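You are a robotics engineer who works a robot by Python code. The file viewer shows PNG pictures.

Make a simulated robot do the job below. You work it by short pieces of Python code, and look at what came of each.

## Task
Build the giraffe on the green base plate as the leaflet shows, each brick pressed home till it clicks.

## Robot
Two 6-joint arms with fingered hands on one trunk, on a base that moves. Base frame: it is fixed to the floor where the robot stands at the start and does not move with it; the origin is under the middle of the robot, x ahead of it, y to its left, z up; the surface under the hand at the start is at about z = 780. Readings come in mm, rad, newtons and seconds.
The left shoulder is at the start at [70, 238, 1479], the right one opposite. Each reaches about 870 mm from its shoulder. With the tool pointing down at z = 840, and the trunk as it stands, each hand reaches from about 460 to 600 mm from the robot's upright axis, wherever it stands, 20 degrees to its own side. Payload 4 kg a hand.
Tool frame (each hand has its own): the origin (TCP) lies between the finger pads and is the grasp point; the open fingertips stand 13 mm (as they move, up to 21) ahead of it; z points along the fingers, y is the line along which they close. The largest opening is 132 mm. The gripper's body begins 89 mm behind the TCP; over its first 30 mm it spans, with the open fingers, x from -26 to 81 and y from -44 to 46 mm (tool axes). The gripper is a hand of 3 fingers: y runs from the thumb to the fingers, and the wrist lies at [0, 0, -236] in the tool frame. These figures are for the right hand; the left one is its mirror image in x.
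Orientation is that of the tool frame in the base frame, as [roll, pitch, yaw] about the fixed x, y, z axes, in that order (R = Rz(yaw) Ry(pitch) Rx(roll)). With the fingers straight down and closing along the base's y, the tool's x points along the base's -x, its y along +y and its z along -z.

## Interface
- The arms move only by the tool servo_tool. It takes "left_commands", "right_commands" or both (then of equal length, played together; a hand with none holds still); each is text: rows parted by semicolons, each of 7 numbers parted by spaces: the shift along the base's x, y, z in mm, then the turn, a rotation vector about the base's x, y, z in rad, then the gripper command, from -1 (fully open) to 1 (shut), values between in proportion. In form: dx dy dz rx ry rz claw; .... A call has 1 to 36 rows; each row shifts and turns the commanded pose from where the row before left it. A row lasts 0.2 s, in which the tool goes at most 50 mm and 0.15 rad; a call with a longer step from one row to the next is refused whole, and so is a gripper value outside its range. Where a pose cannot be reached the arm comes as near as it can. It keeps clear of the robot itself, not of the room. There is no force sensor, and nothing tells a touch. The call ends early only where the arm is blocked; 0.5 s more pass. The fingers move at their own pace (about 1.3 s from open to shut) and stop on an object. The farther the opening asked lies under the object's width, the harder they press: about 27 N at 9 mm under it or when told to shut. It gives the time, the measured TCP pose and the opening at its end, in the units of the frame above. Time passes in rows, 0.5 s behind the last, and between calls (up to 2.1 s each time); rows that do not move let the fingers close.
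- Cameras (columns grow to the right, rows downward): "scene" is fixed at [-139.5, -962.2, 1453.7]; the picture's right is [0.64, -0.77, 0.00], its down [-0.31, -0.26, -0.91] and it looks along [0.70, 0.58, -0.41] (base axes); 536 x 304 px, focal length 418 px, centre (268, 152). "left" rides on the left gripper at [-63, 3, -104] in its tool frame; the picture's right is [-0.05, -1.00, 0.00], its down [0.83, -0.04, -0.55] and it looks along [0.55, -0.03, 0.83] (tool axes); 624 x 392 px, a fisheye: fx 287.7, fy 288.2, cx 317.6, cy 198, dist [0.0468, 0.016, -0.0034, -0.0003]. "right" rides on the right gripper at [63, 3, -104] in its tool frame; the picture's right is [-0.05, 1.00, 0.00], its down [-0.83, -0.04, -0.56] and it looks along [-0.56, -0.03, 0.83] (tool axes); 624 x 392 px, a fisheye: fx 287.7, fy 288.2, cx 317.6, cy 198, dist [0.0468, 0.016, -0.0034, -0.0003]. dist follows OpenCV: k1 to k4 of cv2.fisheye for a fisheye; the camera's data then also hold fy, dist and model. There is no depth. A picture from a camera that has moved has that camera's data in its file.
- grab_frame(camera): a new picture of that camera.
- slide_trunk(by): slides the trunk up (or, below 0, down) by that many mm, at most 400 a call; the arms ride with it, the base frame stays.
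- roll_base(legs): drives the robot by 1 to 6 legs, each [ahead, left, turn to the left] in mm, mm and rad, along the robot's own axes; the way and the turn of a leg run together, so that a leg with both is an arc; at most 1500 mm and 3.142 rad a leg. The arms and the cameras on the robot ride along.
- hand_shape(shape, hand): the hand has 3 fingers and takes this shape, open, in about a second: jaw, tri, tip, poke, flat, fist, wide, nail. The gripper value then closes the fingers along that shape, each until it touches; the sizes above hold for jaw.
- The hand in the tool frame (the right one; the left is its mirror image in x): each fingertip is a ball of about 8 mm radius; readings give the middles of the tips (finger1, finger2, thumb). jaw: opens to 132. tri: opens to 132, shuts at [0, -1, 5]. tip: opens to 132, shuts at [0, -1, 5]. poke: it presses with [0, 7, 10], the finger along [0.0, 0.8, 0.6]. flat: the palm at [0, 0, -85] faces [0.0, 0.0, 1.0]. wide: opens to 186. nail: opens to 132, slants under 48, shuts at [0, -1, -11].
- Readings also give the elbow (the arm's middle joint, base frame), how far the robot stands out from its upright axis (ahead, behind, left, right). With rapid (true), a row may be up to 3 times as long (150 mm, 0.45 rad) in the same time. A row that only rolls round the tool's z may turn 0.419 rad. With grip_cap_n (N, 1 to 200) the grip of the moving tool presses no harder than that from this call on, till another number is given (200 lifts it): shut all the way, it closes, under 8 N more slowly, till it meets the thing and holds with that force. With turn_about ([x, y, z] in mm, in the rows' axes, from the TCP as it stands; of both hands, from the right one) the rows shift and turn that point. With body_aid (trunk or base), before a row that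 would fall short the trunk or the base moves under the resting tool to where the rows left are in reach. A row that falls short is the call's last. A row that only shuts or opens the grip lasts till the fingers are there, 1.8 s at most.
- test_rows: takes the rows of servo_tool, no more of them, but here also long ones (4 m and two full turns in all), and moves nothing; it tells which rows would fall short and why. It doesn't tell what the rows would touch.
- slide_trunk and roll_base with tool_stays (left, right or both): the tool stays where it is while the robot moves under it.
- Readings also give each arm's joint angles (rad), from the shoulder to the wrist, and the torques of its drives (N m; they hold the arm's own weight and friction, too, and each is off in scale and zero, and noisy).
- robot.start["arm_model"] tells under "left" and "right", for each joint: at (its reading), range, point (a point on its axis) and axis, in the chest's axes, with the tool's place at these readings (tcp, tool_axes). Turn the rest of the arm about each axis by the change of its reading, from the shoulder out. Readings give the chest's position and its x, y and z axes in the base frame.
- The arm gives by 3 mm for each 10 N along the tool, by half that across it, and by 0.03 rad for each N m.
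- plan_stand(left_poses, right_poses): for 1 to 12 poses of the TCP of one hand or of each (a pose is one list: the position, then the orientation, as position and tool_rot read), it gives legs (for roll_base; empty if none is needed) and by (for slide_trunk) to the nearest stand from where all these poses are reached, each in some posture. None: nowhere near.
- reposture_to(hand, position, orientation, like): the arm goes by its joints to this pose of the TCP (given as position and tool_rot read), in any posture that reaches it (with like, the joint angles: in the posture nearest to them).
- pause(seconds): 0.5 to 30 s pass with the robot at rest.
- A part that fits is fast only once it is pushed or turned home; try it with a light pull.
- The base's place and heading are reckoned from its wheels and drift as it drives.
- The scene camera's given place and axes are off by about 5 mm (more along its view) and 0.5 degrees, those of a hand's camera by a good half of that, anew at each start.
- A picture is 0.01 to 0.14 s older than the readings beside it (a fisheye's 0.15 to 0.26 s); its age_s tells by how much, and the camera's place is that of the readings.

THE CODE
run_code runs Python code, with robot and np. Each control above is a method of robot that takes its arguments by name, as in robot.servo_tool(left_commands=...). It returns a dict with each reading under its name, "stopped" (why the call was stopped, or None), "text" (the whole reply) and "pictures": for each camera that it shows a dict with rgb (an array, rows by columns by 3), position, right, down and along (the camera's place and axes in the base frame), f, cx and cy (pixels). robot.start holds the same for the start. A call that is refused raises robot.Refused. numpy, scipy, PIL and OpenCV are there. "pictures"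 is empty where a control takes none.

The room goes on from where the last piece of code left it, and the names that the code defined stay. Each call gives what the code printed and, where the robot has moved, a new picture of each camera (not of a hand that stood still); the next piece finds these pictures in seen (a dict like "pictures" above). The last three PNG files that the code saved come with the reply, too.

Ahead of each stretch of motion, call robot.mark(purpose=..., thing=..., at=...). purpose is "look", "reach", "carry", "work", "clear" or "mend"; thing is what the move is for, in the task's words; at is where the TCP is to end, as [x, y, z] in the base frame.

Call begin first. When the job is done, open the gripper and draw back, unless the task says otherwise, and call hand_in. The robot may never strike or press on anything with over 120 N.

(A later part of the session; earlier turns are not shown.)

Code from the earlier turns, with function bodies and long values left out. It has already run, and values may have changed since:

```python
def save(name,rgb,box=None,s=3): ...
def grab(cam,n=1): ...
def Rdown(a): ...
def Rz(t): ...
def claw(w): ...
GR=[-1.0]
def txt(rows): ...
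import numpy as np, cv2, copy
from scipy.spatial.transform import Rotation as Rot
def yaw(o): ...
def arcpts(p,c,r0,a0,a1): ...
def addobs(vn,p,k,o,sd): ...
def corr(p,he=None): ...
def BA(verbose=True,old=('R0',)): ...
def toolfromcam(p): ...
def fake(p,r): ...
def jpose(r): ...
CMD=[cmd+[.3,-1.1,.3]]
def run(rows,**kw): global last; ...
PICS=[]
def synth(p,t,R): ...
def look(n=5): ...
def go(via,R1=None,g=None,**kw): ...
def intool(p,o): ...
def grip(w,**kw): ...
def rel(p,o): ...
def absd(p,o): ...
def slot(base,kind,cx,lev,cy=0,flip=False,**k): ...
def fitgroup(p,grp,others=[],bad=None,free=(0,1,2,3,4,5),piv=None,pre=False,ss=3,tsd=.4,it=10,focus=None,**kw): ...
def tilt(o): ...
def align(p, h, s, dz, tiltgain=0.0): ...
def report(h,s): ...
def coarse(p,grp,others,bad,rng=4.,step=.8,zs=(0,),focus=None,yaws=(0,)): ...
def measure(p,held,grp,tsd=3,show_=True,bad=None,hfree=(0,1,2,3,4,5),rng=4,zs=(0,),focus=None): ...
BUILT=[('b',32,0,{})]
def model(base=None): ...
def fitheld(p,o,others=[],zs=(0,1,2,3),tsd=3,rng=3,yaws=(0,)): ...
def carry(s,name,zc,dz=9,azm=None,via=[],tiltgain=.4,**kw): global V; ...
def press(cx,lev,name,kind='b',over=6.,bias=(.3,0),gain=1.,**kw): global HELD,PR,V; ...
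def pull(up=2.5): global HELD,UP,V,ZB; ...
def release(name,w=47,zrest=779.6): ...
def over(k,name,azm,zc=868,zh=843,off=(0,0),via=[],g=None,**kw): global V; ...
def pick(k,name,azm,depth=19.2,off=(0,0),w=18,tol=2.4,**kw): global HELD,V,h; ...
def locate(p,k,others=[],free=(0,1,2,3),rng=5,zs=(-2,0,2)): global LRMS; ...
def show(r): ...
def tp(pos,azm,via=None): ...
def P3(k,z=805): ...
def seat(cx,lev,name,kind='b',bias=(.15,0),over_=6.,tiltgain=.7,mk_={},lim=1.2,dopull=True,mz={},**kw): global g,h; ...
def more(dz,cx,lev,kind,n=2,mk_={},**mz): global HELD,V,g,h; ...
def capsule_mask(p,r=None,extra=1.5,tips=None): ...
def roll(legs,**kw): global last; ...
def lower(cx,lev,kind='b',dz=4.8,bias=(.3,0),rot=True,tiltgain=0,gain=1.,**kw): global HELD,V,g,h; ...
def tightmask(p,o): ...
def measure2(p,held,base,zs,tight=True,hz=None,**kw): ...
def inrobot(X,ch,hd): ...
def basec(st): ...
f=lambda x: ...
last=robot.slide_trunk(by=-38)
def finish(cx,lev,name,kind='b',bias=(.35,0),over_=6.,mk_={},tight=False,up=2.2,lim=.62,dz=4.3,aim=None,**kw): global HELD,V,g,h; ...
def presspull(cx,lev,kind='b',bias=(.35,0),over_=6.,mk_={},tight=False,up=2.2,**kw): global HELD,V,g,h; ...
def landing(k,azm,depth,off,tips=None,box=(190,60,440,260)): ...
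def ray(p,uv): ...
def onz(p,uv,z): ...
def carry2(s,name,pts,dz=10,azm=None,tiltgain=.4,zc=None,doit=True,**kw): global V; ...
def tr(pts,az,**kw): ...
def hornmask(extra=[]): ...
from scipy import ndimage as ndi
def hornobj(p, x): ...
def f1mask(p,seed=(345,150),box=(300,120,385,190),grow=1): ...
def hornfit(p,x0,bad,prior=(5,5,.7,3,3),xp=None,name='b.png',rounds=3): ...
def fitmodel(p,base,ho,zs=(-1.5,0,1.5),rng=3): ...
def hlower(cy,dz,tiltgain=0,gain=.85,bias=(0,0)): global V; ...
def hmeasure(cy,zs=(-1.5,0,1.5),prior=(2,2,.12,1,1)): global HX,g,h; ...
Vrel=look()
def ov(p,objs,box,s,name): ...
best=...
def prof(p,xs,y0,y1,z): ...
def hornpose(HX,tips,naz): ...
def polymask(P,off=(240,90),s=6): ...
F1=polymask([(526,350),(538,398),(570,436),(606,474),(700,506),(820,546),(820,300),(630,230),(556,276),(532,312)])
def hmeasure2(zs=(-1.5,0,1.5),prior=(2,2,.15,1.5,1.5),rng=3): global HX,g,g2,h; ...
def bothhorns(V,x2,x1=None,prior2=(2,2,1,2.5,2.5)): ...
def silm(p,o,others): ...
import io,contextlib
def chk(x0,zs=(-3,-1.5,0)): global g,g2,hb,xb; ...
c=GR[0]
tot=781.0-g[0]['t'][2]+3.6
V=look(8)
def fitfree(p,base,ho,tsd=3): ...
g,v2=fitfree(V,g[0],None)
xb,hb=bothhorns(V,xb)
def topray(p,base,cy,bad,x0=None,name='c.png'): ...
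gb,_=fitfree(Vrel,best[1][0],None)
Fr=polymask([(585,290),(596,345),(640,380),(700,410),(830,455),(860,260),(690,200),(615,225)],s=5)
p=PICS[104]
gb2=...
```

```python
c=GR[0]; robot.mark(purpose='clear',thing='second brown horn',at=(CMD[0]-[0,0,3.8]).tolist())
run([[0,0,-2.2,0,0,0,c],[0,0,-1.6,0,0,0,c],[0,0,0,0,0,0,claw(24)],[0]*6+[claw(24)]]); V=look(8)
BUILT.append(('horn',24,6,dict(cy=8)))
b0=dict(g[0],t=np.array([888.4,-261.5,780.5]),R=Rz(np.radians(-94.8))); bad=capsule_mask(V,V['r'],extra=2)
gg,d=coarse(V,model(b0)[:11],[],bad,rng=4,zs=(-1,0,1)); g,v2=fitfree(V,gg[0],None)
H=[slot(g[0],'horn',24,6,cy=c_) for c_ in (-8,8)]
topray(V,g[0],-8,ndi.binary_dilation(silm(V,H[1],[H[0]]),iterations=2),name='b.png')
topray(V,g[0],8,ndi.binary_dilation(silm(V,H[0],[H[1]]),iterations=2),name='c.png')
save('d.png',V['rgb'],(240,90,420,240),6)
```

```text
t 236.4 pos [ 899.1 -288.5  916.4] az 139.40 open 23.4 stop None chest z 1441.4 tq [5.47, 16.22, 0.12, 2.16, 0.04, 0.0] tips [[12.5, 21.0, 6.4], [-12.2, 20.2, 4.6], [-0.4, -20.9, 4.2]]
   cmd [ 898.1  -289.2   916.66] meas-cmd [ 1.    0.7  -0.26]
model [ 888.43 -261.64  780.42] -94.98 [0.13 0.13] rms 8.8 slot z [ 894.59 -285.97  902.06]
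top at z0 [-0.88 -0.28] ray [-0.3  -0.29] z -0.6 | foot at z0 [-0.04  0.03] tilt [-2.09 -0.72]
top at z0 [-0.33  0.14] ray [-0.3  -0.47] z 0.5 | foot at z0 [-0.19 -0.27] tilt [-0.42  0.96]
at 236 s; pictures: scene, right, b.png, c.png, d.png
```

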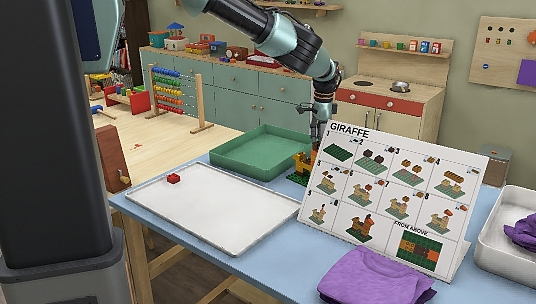

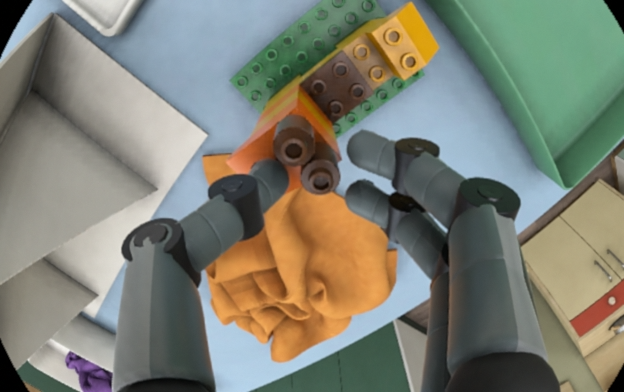

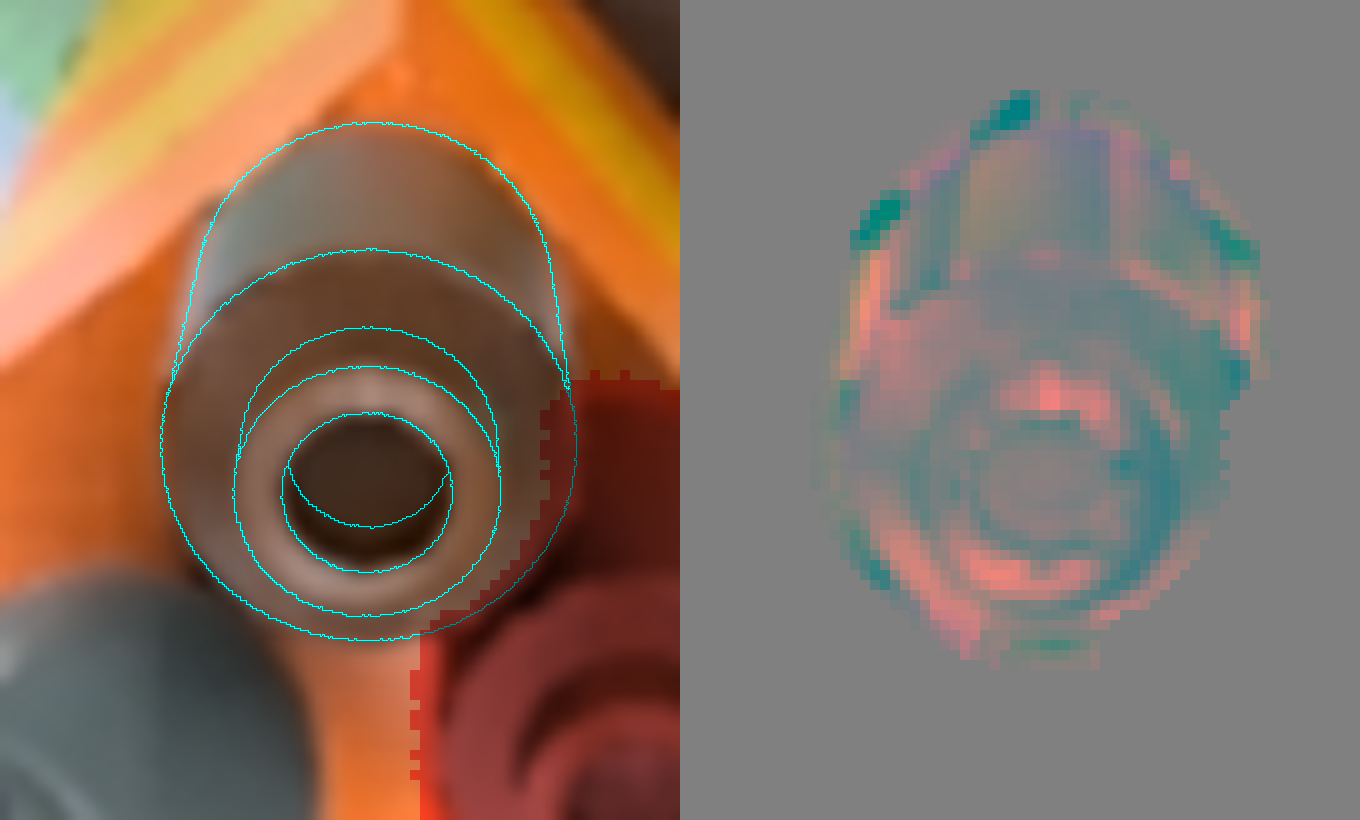

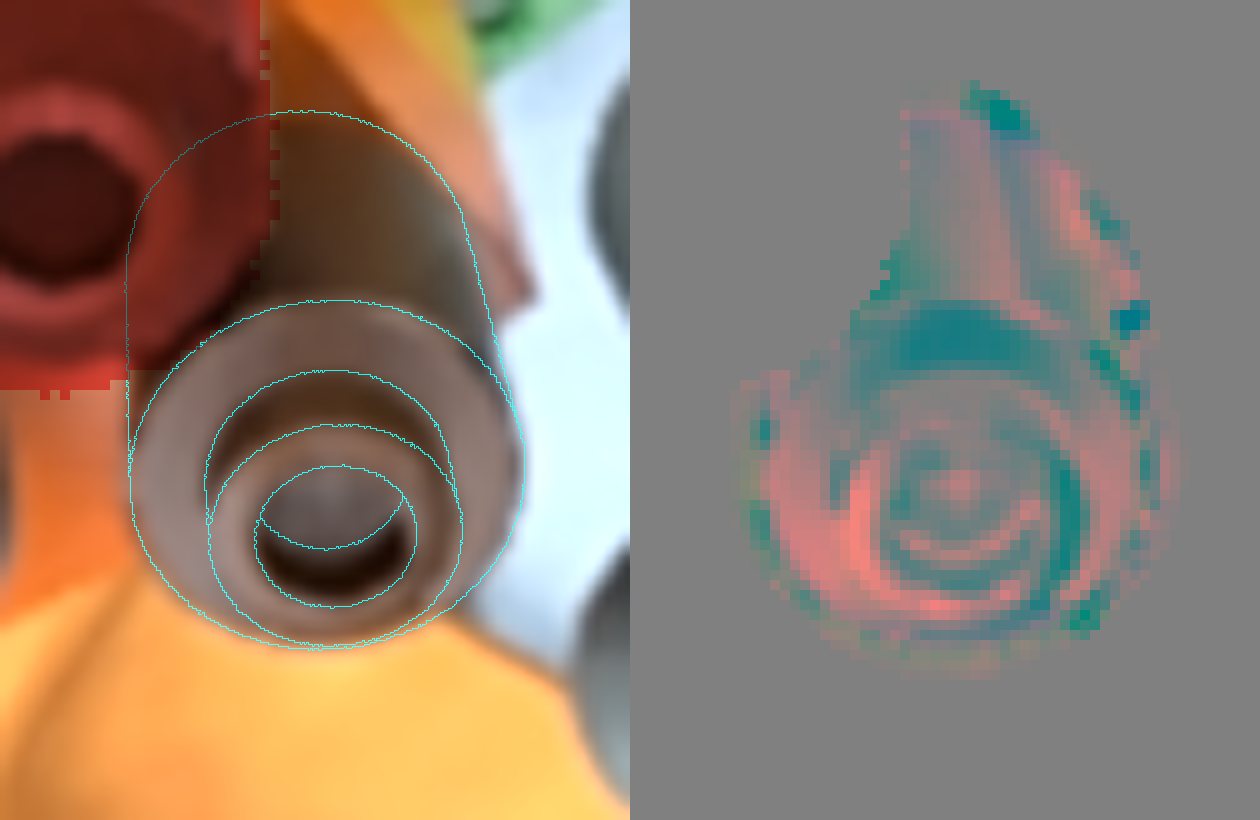

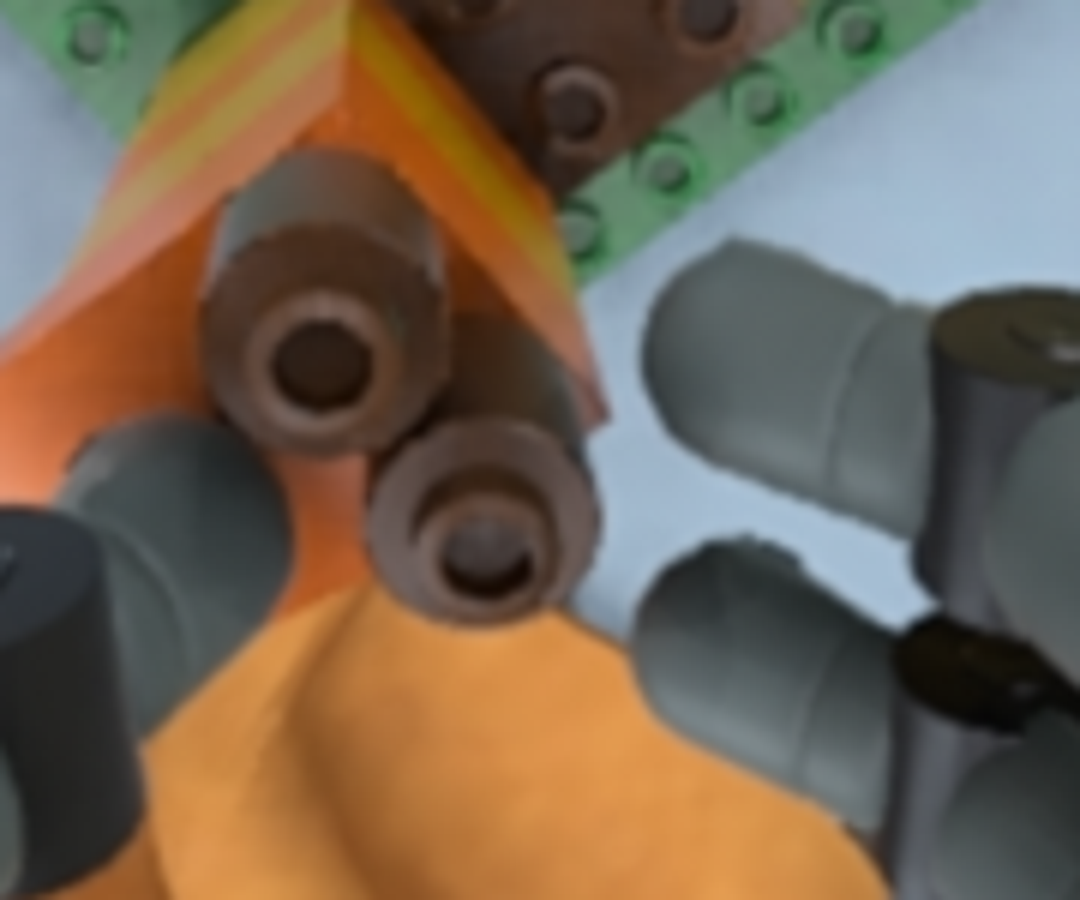

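```python
TB=np.array([.5,-20.2,4.1]); s1=slot(g[0],'horn',24+.8,6,cy=-8+.3); ztop=s1['t'][2]+23.6
t1=np.r_[s1['t'][:2],ztop+8.5+3]-V['R']@TB; p=CMD[0]; print(p,t1)
rows=go([[p[0],p[1],t1[2]+7],t1+[0,0,7],t1],None,v=11,rad=6); print(CMD[0]+np.cumsum(np.array(rows)[:,:3],0))
r=robot.test_rows(right_commands=txt(rows))['text']; print(r[:30])
if r.startswith('every row is in reach'):
    robot.mark(purpose='mend',thing='first brown horn',at=t1.tolist()); run(rows+[[0]*6+[GR[0]]]); V=look()
    bad=capsule_mask(V,V['r'],extra=2); gg,d=coarse(V,model(g[0])[:11],[],bad,rng=3,zs=(-1,0,1)); g,v2=fitfree(V,gg[0],None,tsd=.3)
    s1=slot(g[0],'horn',24,6,cy=-8); print('thumb ball over the horn foot',s1['R'].T@(V['t']+V['R']@TB-s1['t']))
    save('d.png',V['rgb'],(180,60,400,240),5)
```

```text
[ 898.1  -289.2   916.66] [ 892.38 -270.62  942.15]
[[ 898.1  -289.2   919.84]
 [ 898.1  -289.2   928.34]
 [ 898.1  -289.2   938.76]
 [ 897.39 -286.88  948.35]
 [ 894.36 -277.04  949.15]
 [ 892.41 -270.71  945.33]
 [ 892.38 -270.62  942.15]]
every row is in reach
right fi
t 238.2 pos [ 892.5 -270.6  942.1] az 139.40 open 23.8 stop None chest z 1441.4 tq [4.93, 16.02, 0.1, 2.31, 0.12, 0.11] tips [[12.5, 21.0, 6.4], [-12.2, 20.2, 4.6], [-0.4, -20.9, 4.2]]
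   cmd [ 892.38 -270.62  942.15] meas-cmd [ 0.12  0.02 -0.05]
model [ 887.87 -261.68  780.61] -94.88 [ 0.19 -0.03] rms 8.5 slot z [ 894.19 -286.33  902.18]
thumb ball over the horn foot [ 0.36  0.55 34.95]
at 238 s; pictures: scene, right, d.png
```

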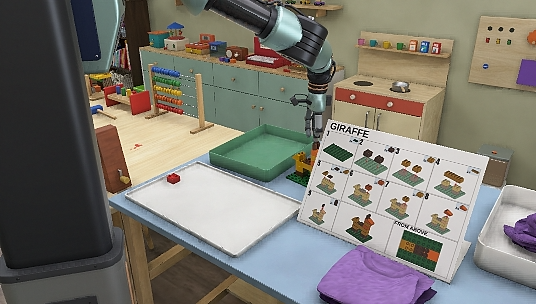

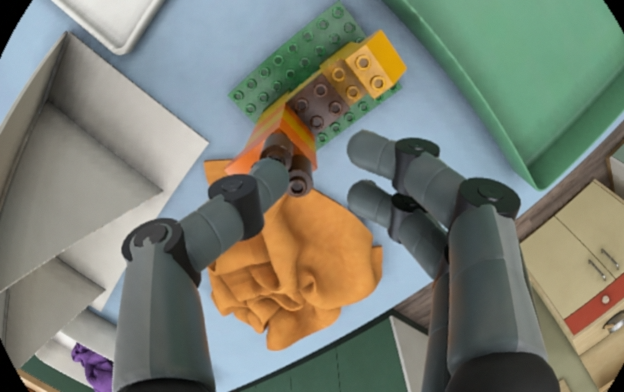

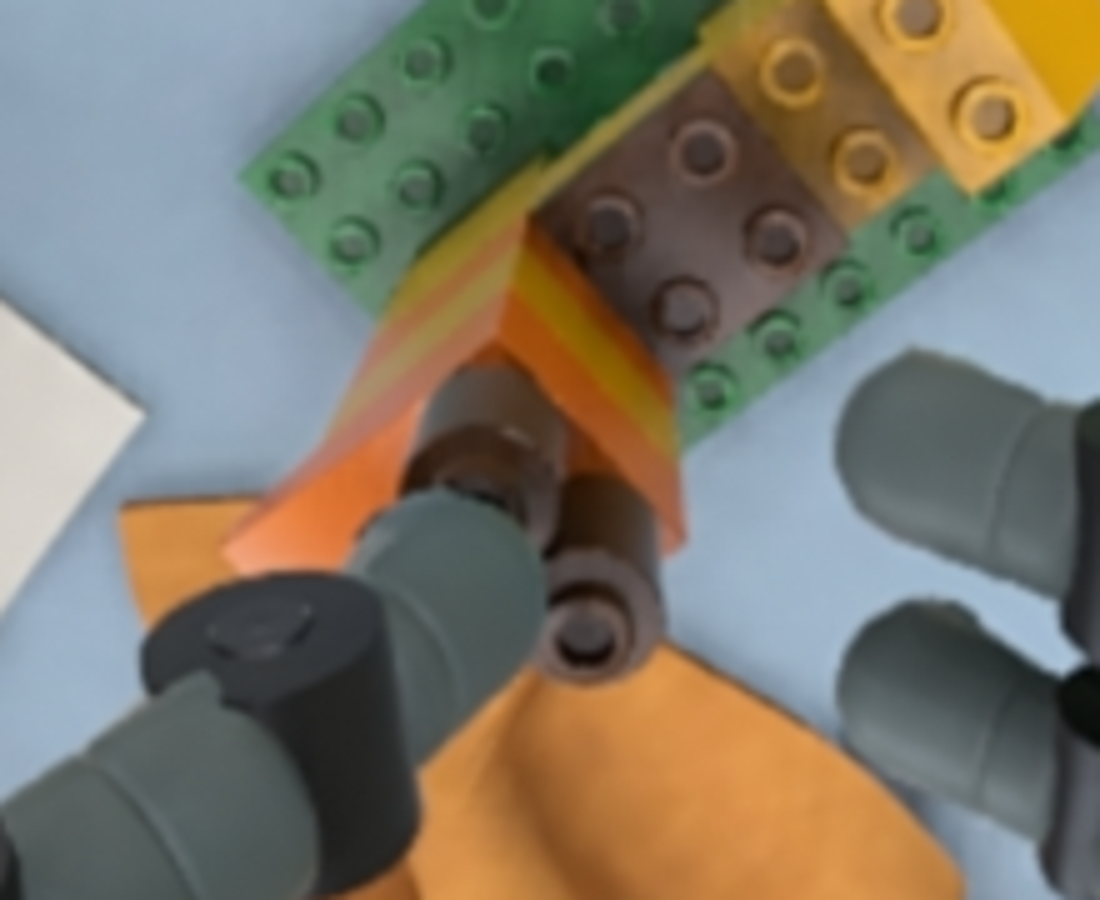

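```python
robot.mark(purpose='work',thing='first brown horn',at=(CMD[0]-[0,0,4]).tolist())
c=GR[0]; run([[0,0,-1.8,0,0,0,c]]*5+[[0]*6+[c]]); Vb=V; V=look()
bad=capsule_mask(V,V['r'],extra=2); gg,d=coarse(V,model(g[0])[:11],[],bad,rng=3,zs=(-5,-3.5,-2,0)); g,v2=fitfree(V,gg[0],None,tsd=1)
s1=slot(g[0],'horn',24,6,cy=-8); print('thumb ball over the horn foot',s1['R'].T@(V['t']+V['R']@(np.array(last['right_fingertips'][2])+[.7,.6,0])-s1['t']))
save('d.png',V['rgb'],(180,60,400,240),5)
```

```text
t 239.4 pos [ 892.5 -271.   938.3] az 139.63 open 24.9 stop None chest z 1440.7 tq [4.53, 11.06, 0.18, 1.66, 0.27, 0.52] tips [[12.5, 21.0, 6.4], [-12.2, 20.2, 4.6], [-0.4, -20.9, 4.2]]
   cmd [ 892.38 -270.62  933.15] meas-cmd [ 0.12 -0.38  5.15]
model [ 888.62 -260.57  776.32] -94.81 [0.21 0.14] rms 8.7 slot z [ 895.03 -284.87  897.96]
thumb ball over the horn foot [ 2.22 -0.02 30.18]
at 239 s; pictures: scene, right, d.png
```

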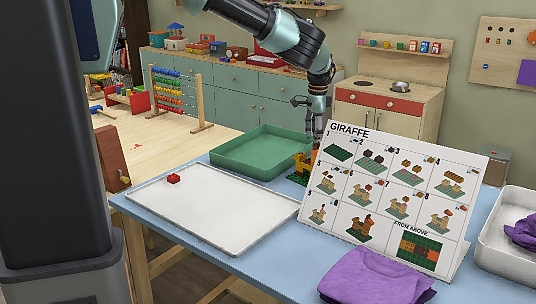

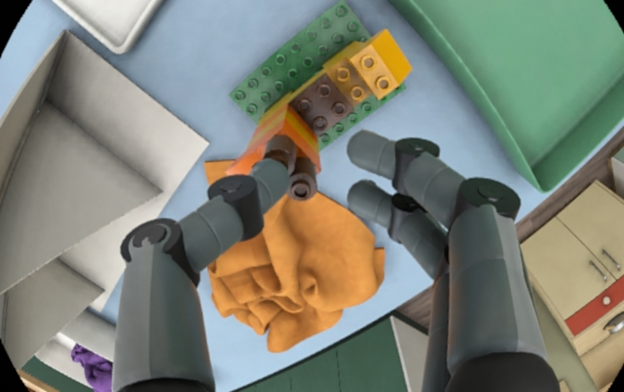

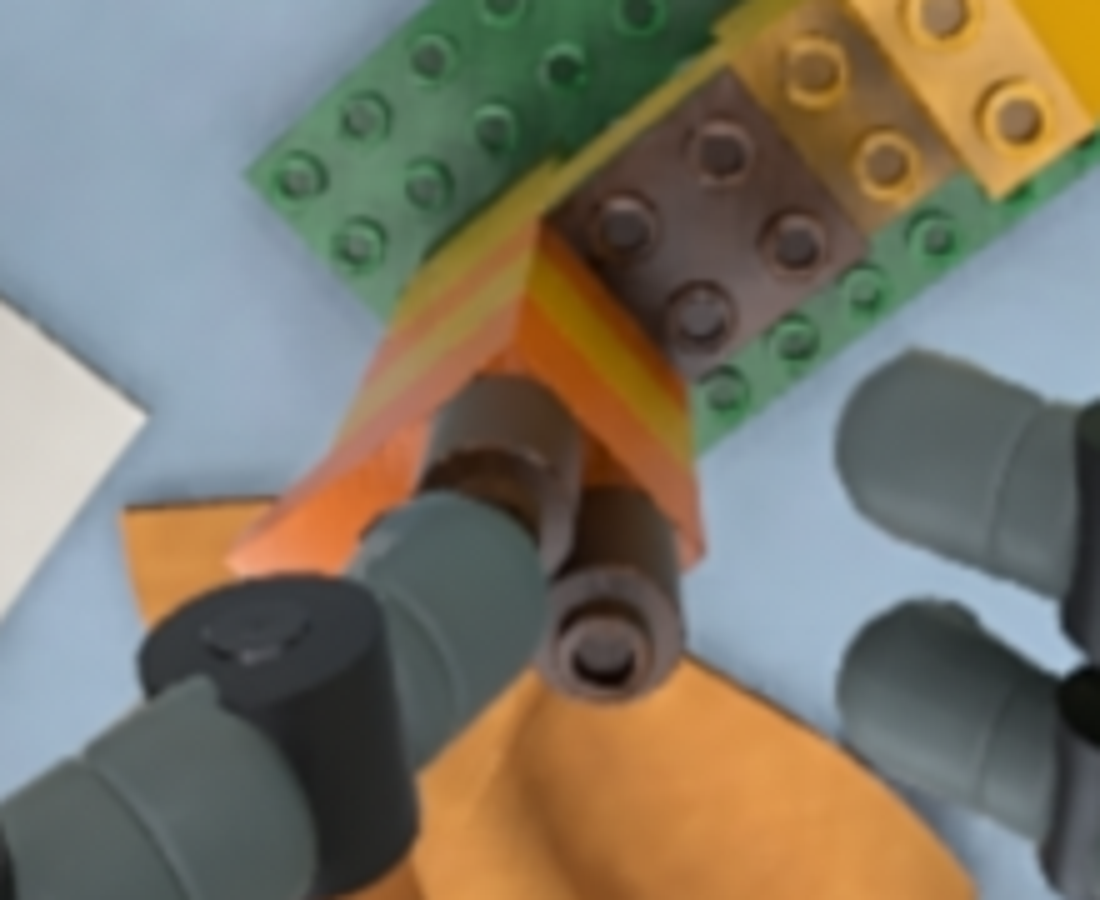

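```python
t1=CMD[0]+[-6,0,42]; robot.mark(purpose='clear',thing='giraffe',at=t1.tolist())
rows=go([CMD[0]+[0,0,20],t1],None,v=13,rad=10); print(robot.test_rows(right_commands=txt(rows))['text'][:30]); run(rows+[[0]*6+[GR[0]]]); V=look(10)
b0=dict(g[0],t=np.r_[g[0]['t'][:2],781.]); bad=capsule_mask(V,V['r'],extra=2)
gg,d=coarse(V,model(b0)[:11],[],bad,rng=4,zs=(-1,0,1,2)); g,v2=fitfree(V,gg[0],None,tsd=1)
H=[slot(g[0],'horn',24,6,cy=c_) for c_ in (-8,8)]; bad=capsule_mask(V,V['r'],extra=0)
topray(V,g[0],-8,bad|ndi.binary_dilation(silm(V,H[1],[H[0]]),iterations=2),name='b.png')
topray(V,g[0],8,bad|ndi.binary_dilation(silm(V,H[0],[H[1]]),iterations=2),name='c.png')
save('d.png',V['rgb'],(200,30,420,210),6)
```

```text
every row is in reach
right fi
t 240.9 pos [ 887.1 -270.2  975.5] az 139.46 open 25.0 stop None chest z 1441.6 tq [5.51, 15.03, 0.13, 0.66, 0.04, -0.08] tips [[12.5, 21.0, 6.4], [-12.2, 20.2, 4.6], [-0.4, -20.9, 4.2]]
   cmd [ 886.38 -270.62  975.15] meas-cmd [0.72 0.42 0.35]
model [ 887.97 -261.35  781.34] -94.82 [0.29 0.06] rms 9.1 slot z [ 894.55 -285.81  902.94]
top at z0 [-0.27 -0.24] ray [-0.3  -0.27] z -1.3 | foot at z0 [-0.86 -0.33] tilt [1.68 0.36]
top at z0 [-0.41 -0.08] ray [-0.3  -0.38] z 0.4 | foot at z0 [-0.43 -1.37] tilt [0.05 3.34]
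at 241 s; pictures: scene, right, b.png, c.png, d.png
```

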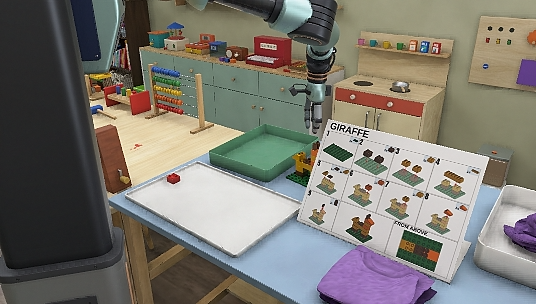

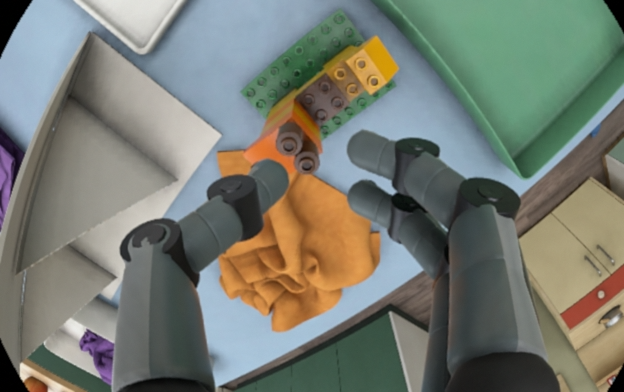

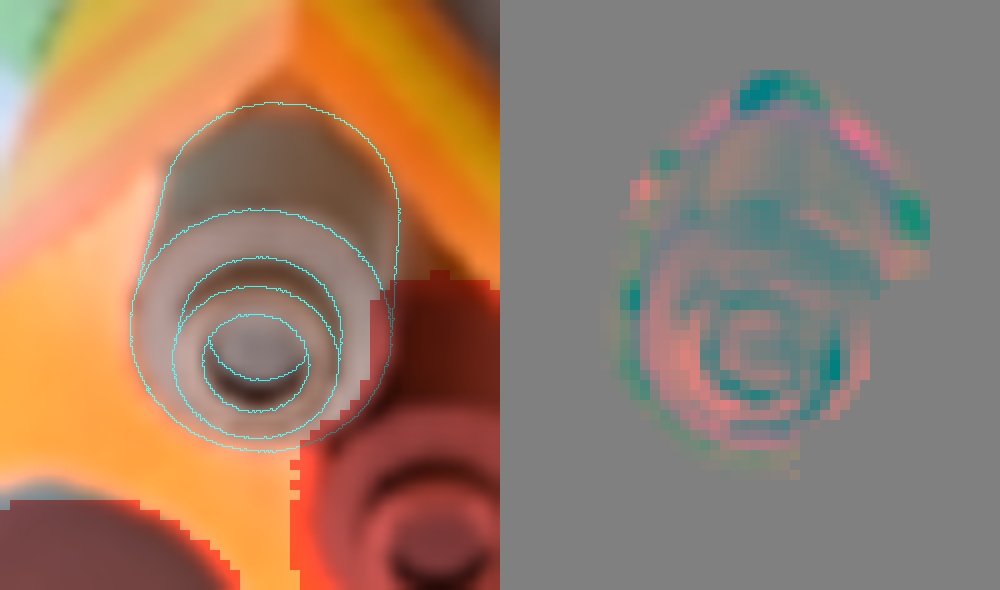

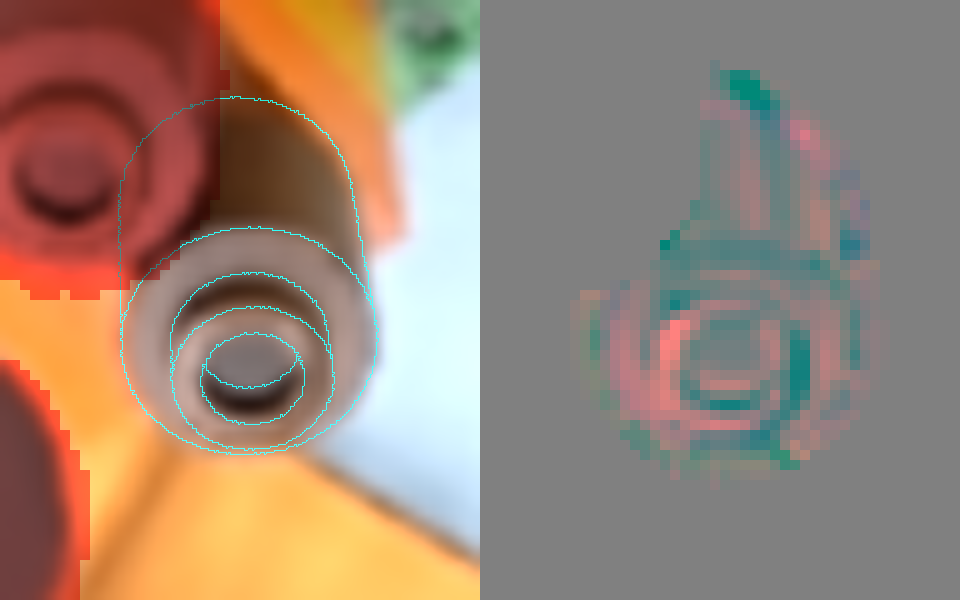

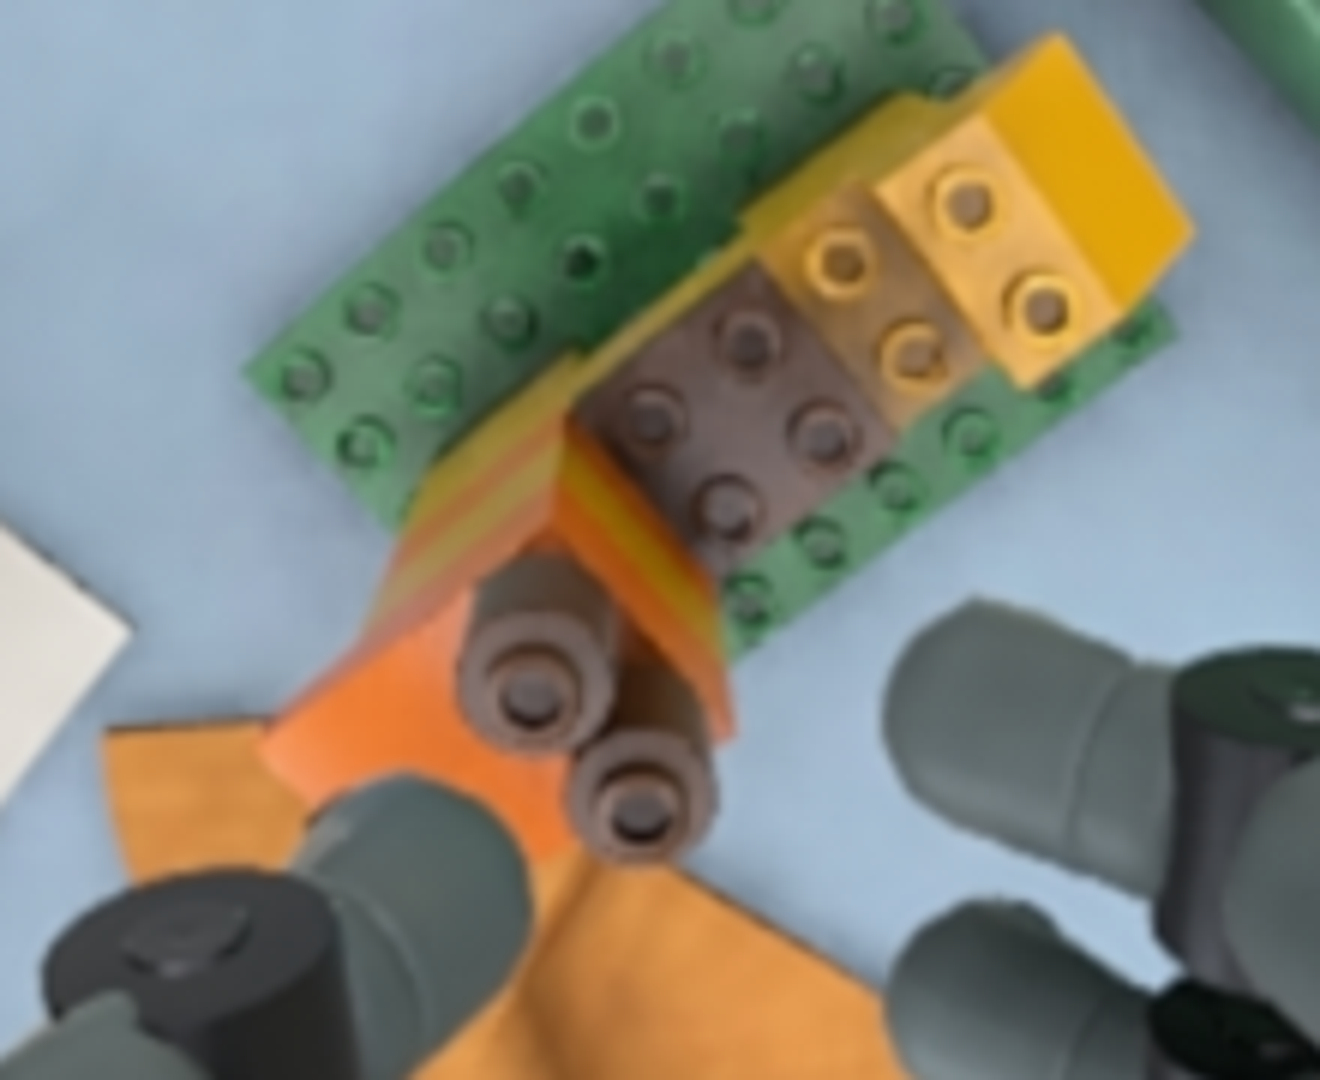

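```python
cands=[[790,-175,1000],[800,-180,990],[810,-190,985]]
for t1 in cands:
    t1=np.array(t1,float); rows=go([t1],Rdown(137),-1.,v=32,gspan=(.1,.9))
    r=robot.test_rows(right_commands=txt(rows))['text']; print(t1,r[:160])
    if r.startswith('every row is in reach'):
        robot.mark(purpose='clear',thing='giraffe',at=t1.tolist()); run(rows+[[0]*6+[-1.]]); break
V=look(10)
bad=capsule_mask(V,V['r'],extra=2); gg,d=coarse(V,model(g[0]),[],bad,rng=6,zs=(-1,0,1)); gg,v2,x,sd=fitgroup(V,gg,[],bad,tsd=.5,it=16); print(gg[0]['t'],yaw(gg[0]),tilt(gg[0]),v2.rms)
save('a.png',v2.overlay(gg,6),None,1)
save('d.png',V['rgb'],(v2.x0-10,v2.y0-10,v2.x1+10,v2.y1+10),7)
sc=grab('scene',6); save('f.png',sc['rgb'],(270,110,500,290),6)
```

```text
[ 790. -175. 1000.] every row is in reach
right fingertips at the last pose, as now bent (base frame): [[796.0, -152.0, 994.0], [813.0, -168.0, 995.0], [776.0, -190.0, 996.0]]
t 242.8 pos [ 791.2 -174.9 1000.6] az 136.99 open 130.2 stop None chest z 1441.6 tq [5.17, 13.44, 0.25, 1.77, 0.11, 0.07] tips [[12.3, 72.6, 4.8], [-12.2, 72.7, 4.4], [-0.8, -73.7, 3.9]]
   cmd [ 790. -175. 1000.] meas-cmd [1.2 0.1 0.6]
[ 887.97 -262.06  779.81] -94.75627555044741 [0.15 0.09] 9.810880492466026
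at 243 s; pictures: scene, right, a.png, d.png, f.png
```

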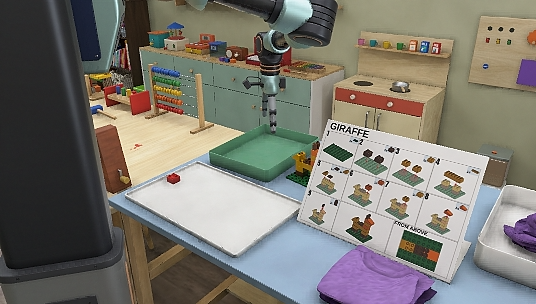

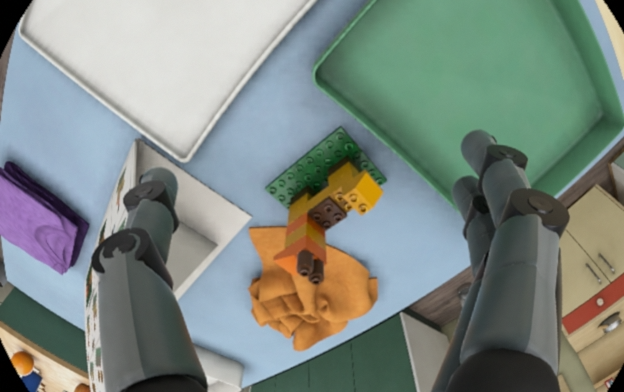

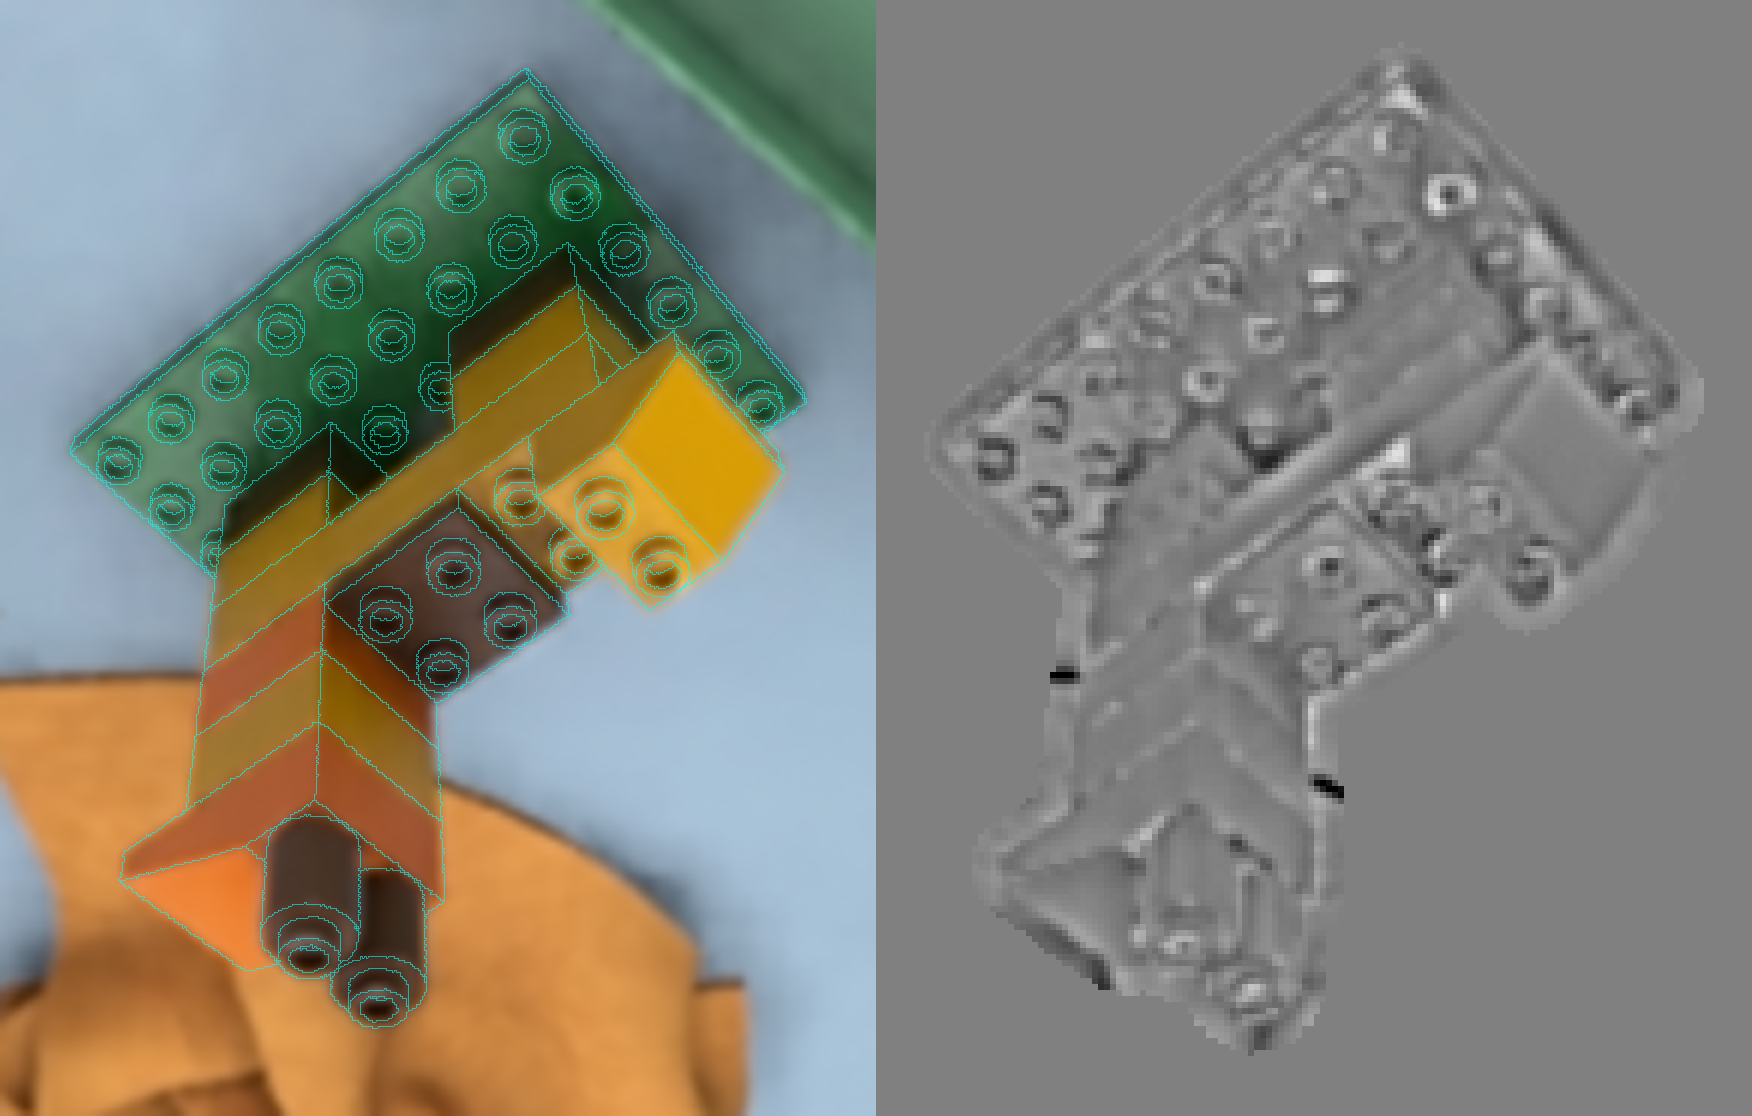

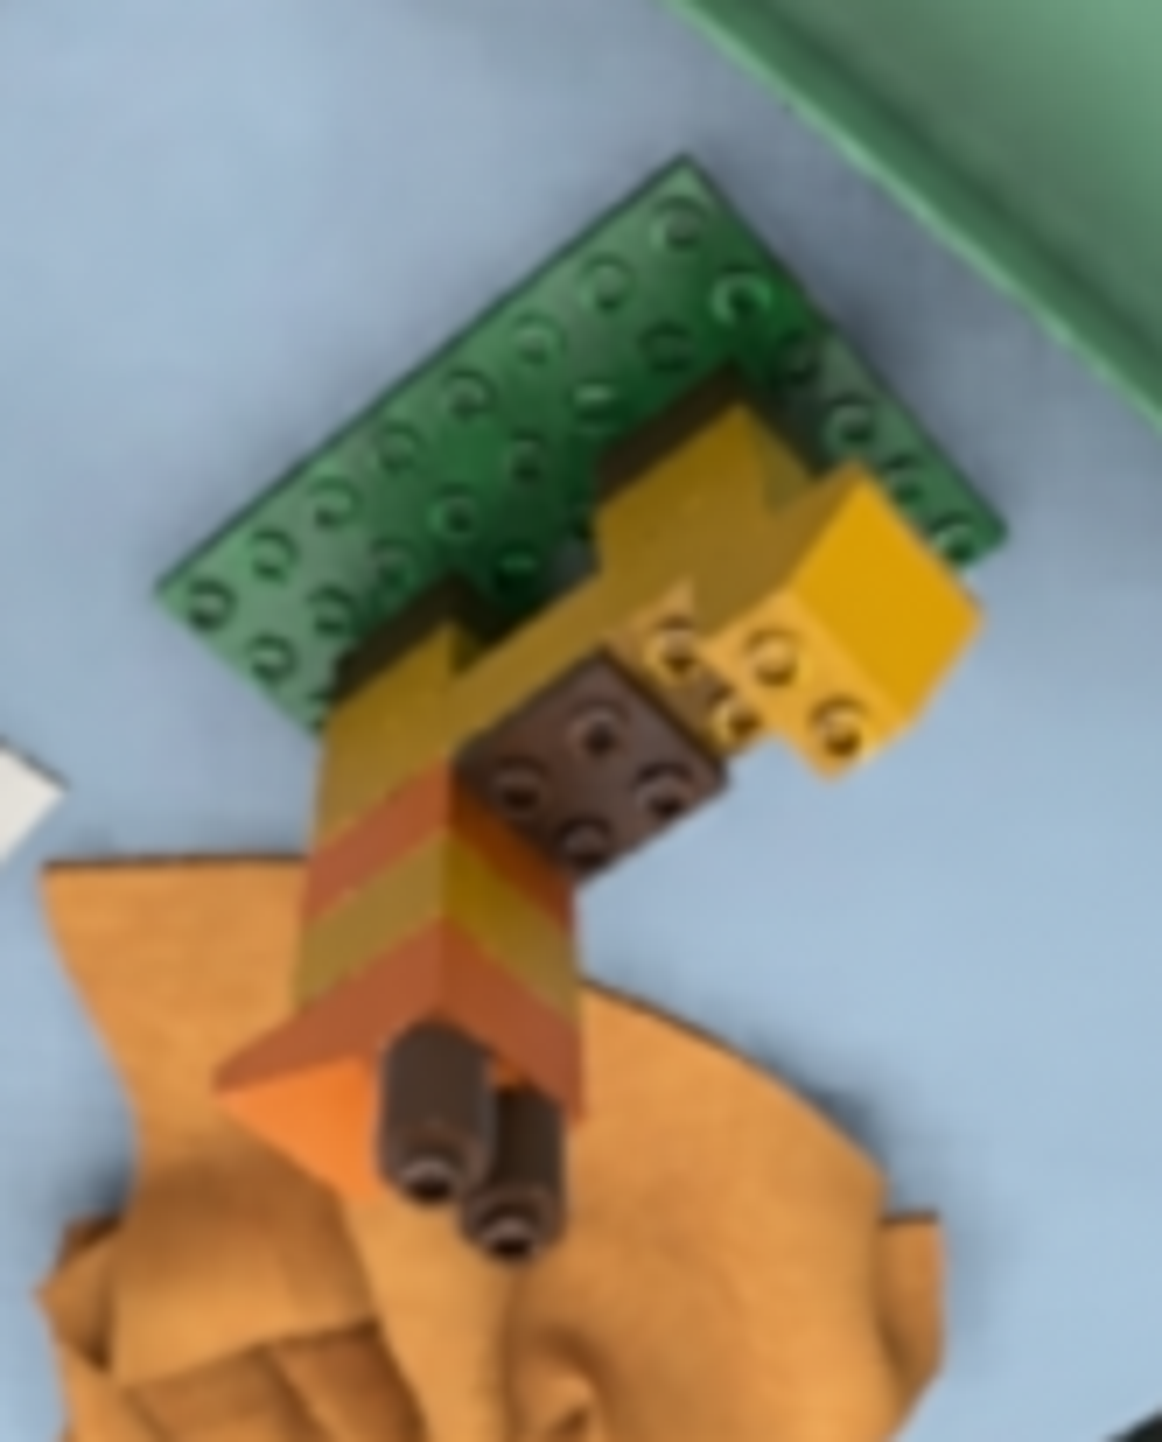

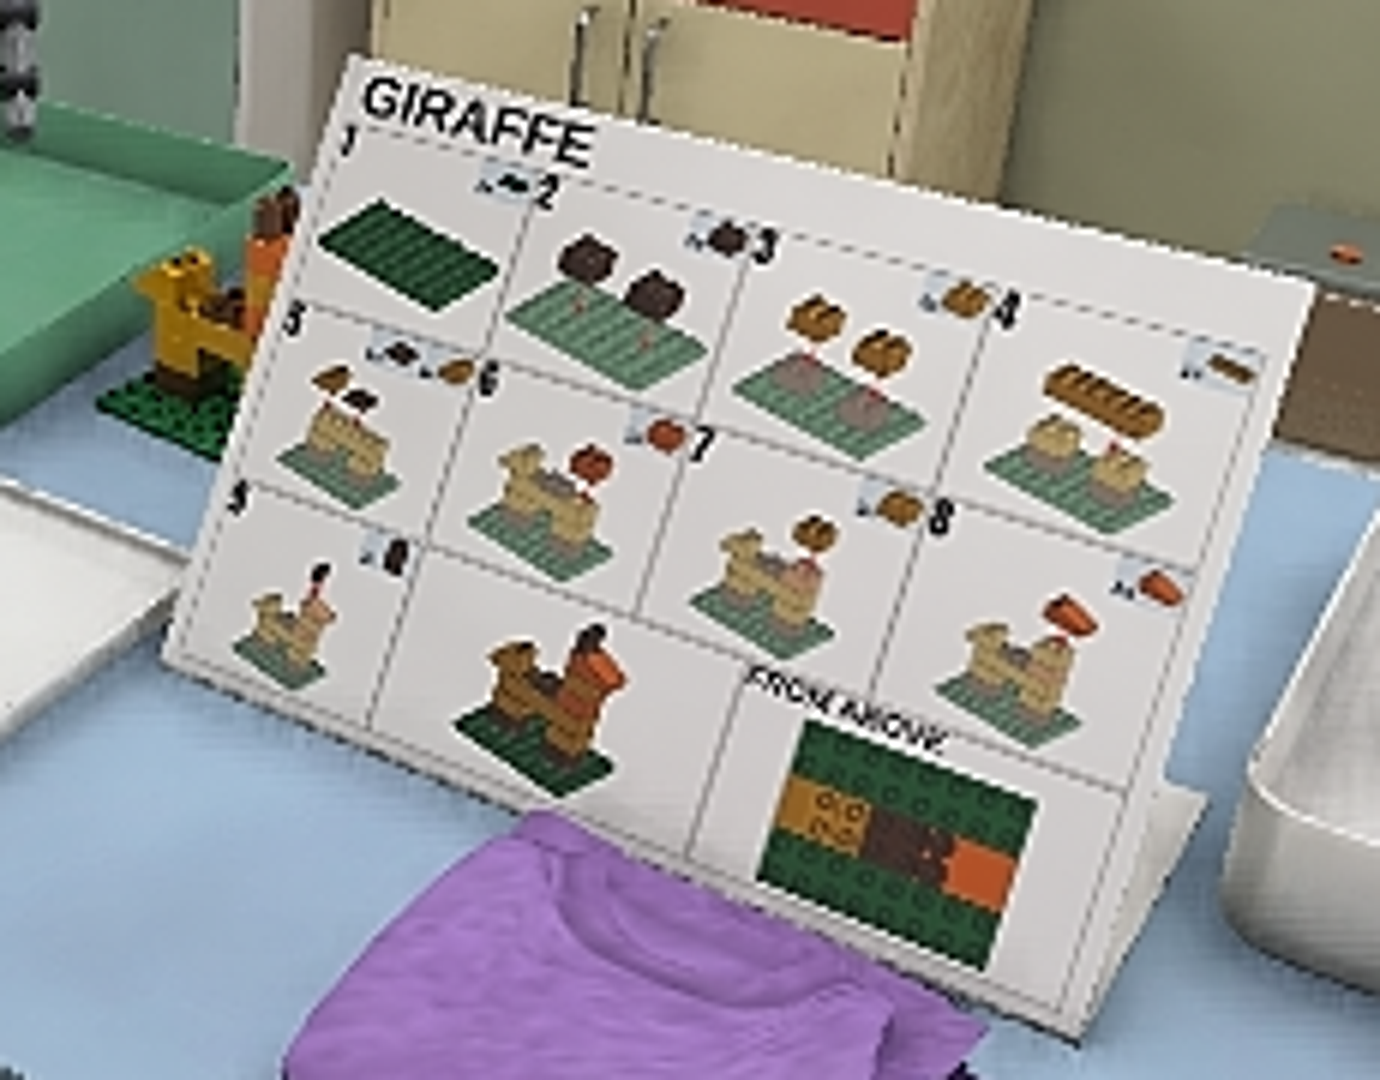

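```python
bad=capsule_mask(V,V['r'],extra=2)
for i in (6,7,8,9,10,11,12):
    oth=[o for j,o in enumerate(gg) if j!=i]
    oo,v,x,sd=fitgroup(V,[gg[i]],oth,bad,free=(2,),it=10,ss=4); print(BUILT[i-1],'height above seat %.2f +- %.2f'%(x[0],sd[0]))
```

```text
('flat', 0, 3, {}) height above seat -0.38 +- 0.32
('tail', -48, 3, {'flip': True, 'lip': 7.3}) height above seat -0.08 +- 0.36
('b', 32, 3, {}) height above seat -0.28 +- 1.24
('b', 32, 4, {}) height above seat 0.46 +- 1.80
('head', 40, 5, {'lip': 7.3}) height above seat 0.20 +- 0.42
('horn', 24, 6, {'cy': -8}) height above seat -0.07 +- 0.42
('horn', 24, 6, {'cy': 8}) height above seat 0.16 +- 0.39
at 243 s; pictures: none, as the robot has not moved
```

Request:
hand_in()

```text
Handed in.
```

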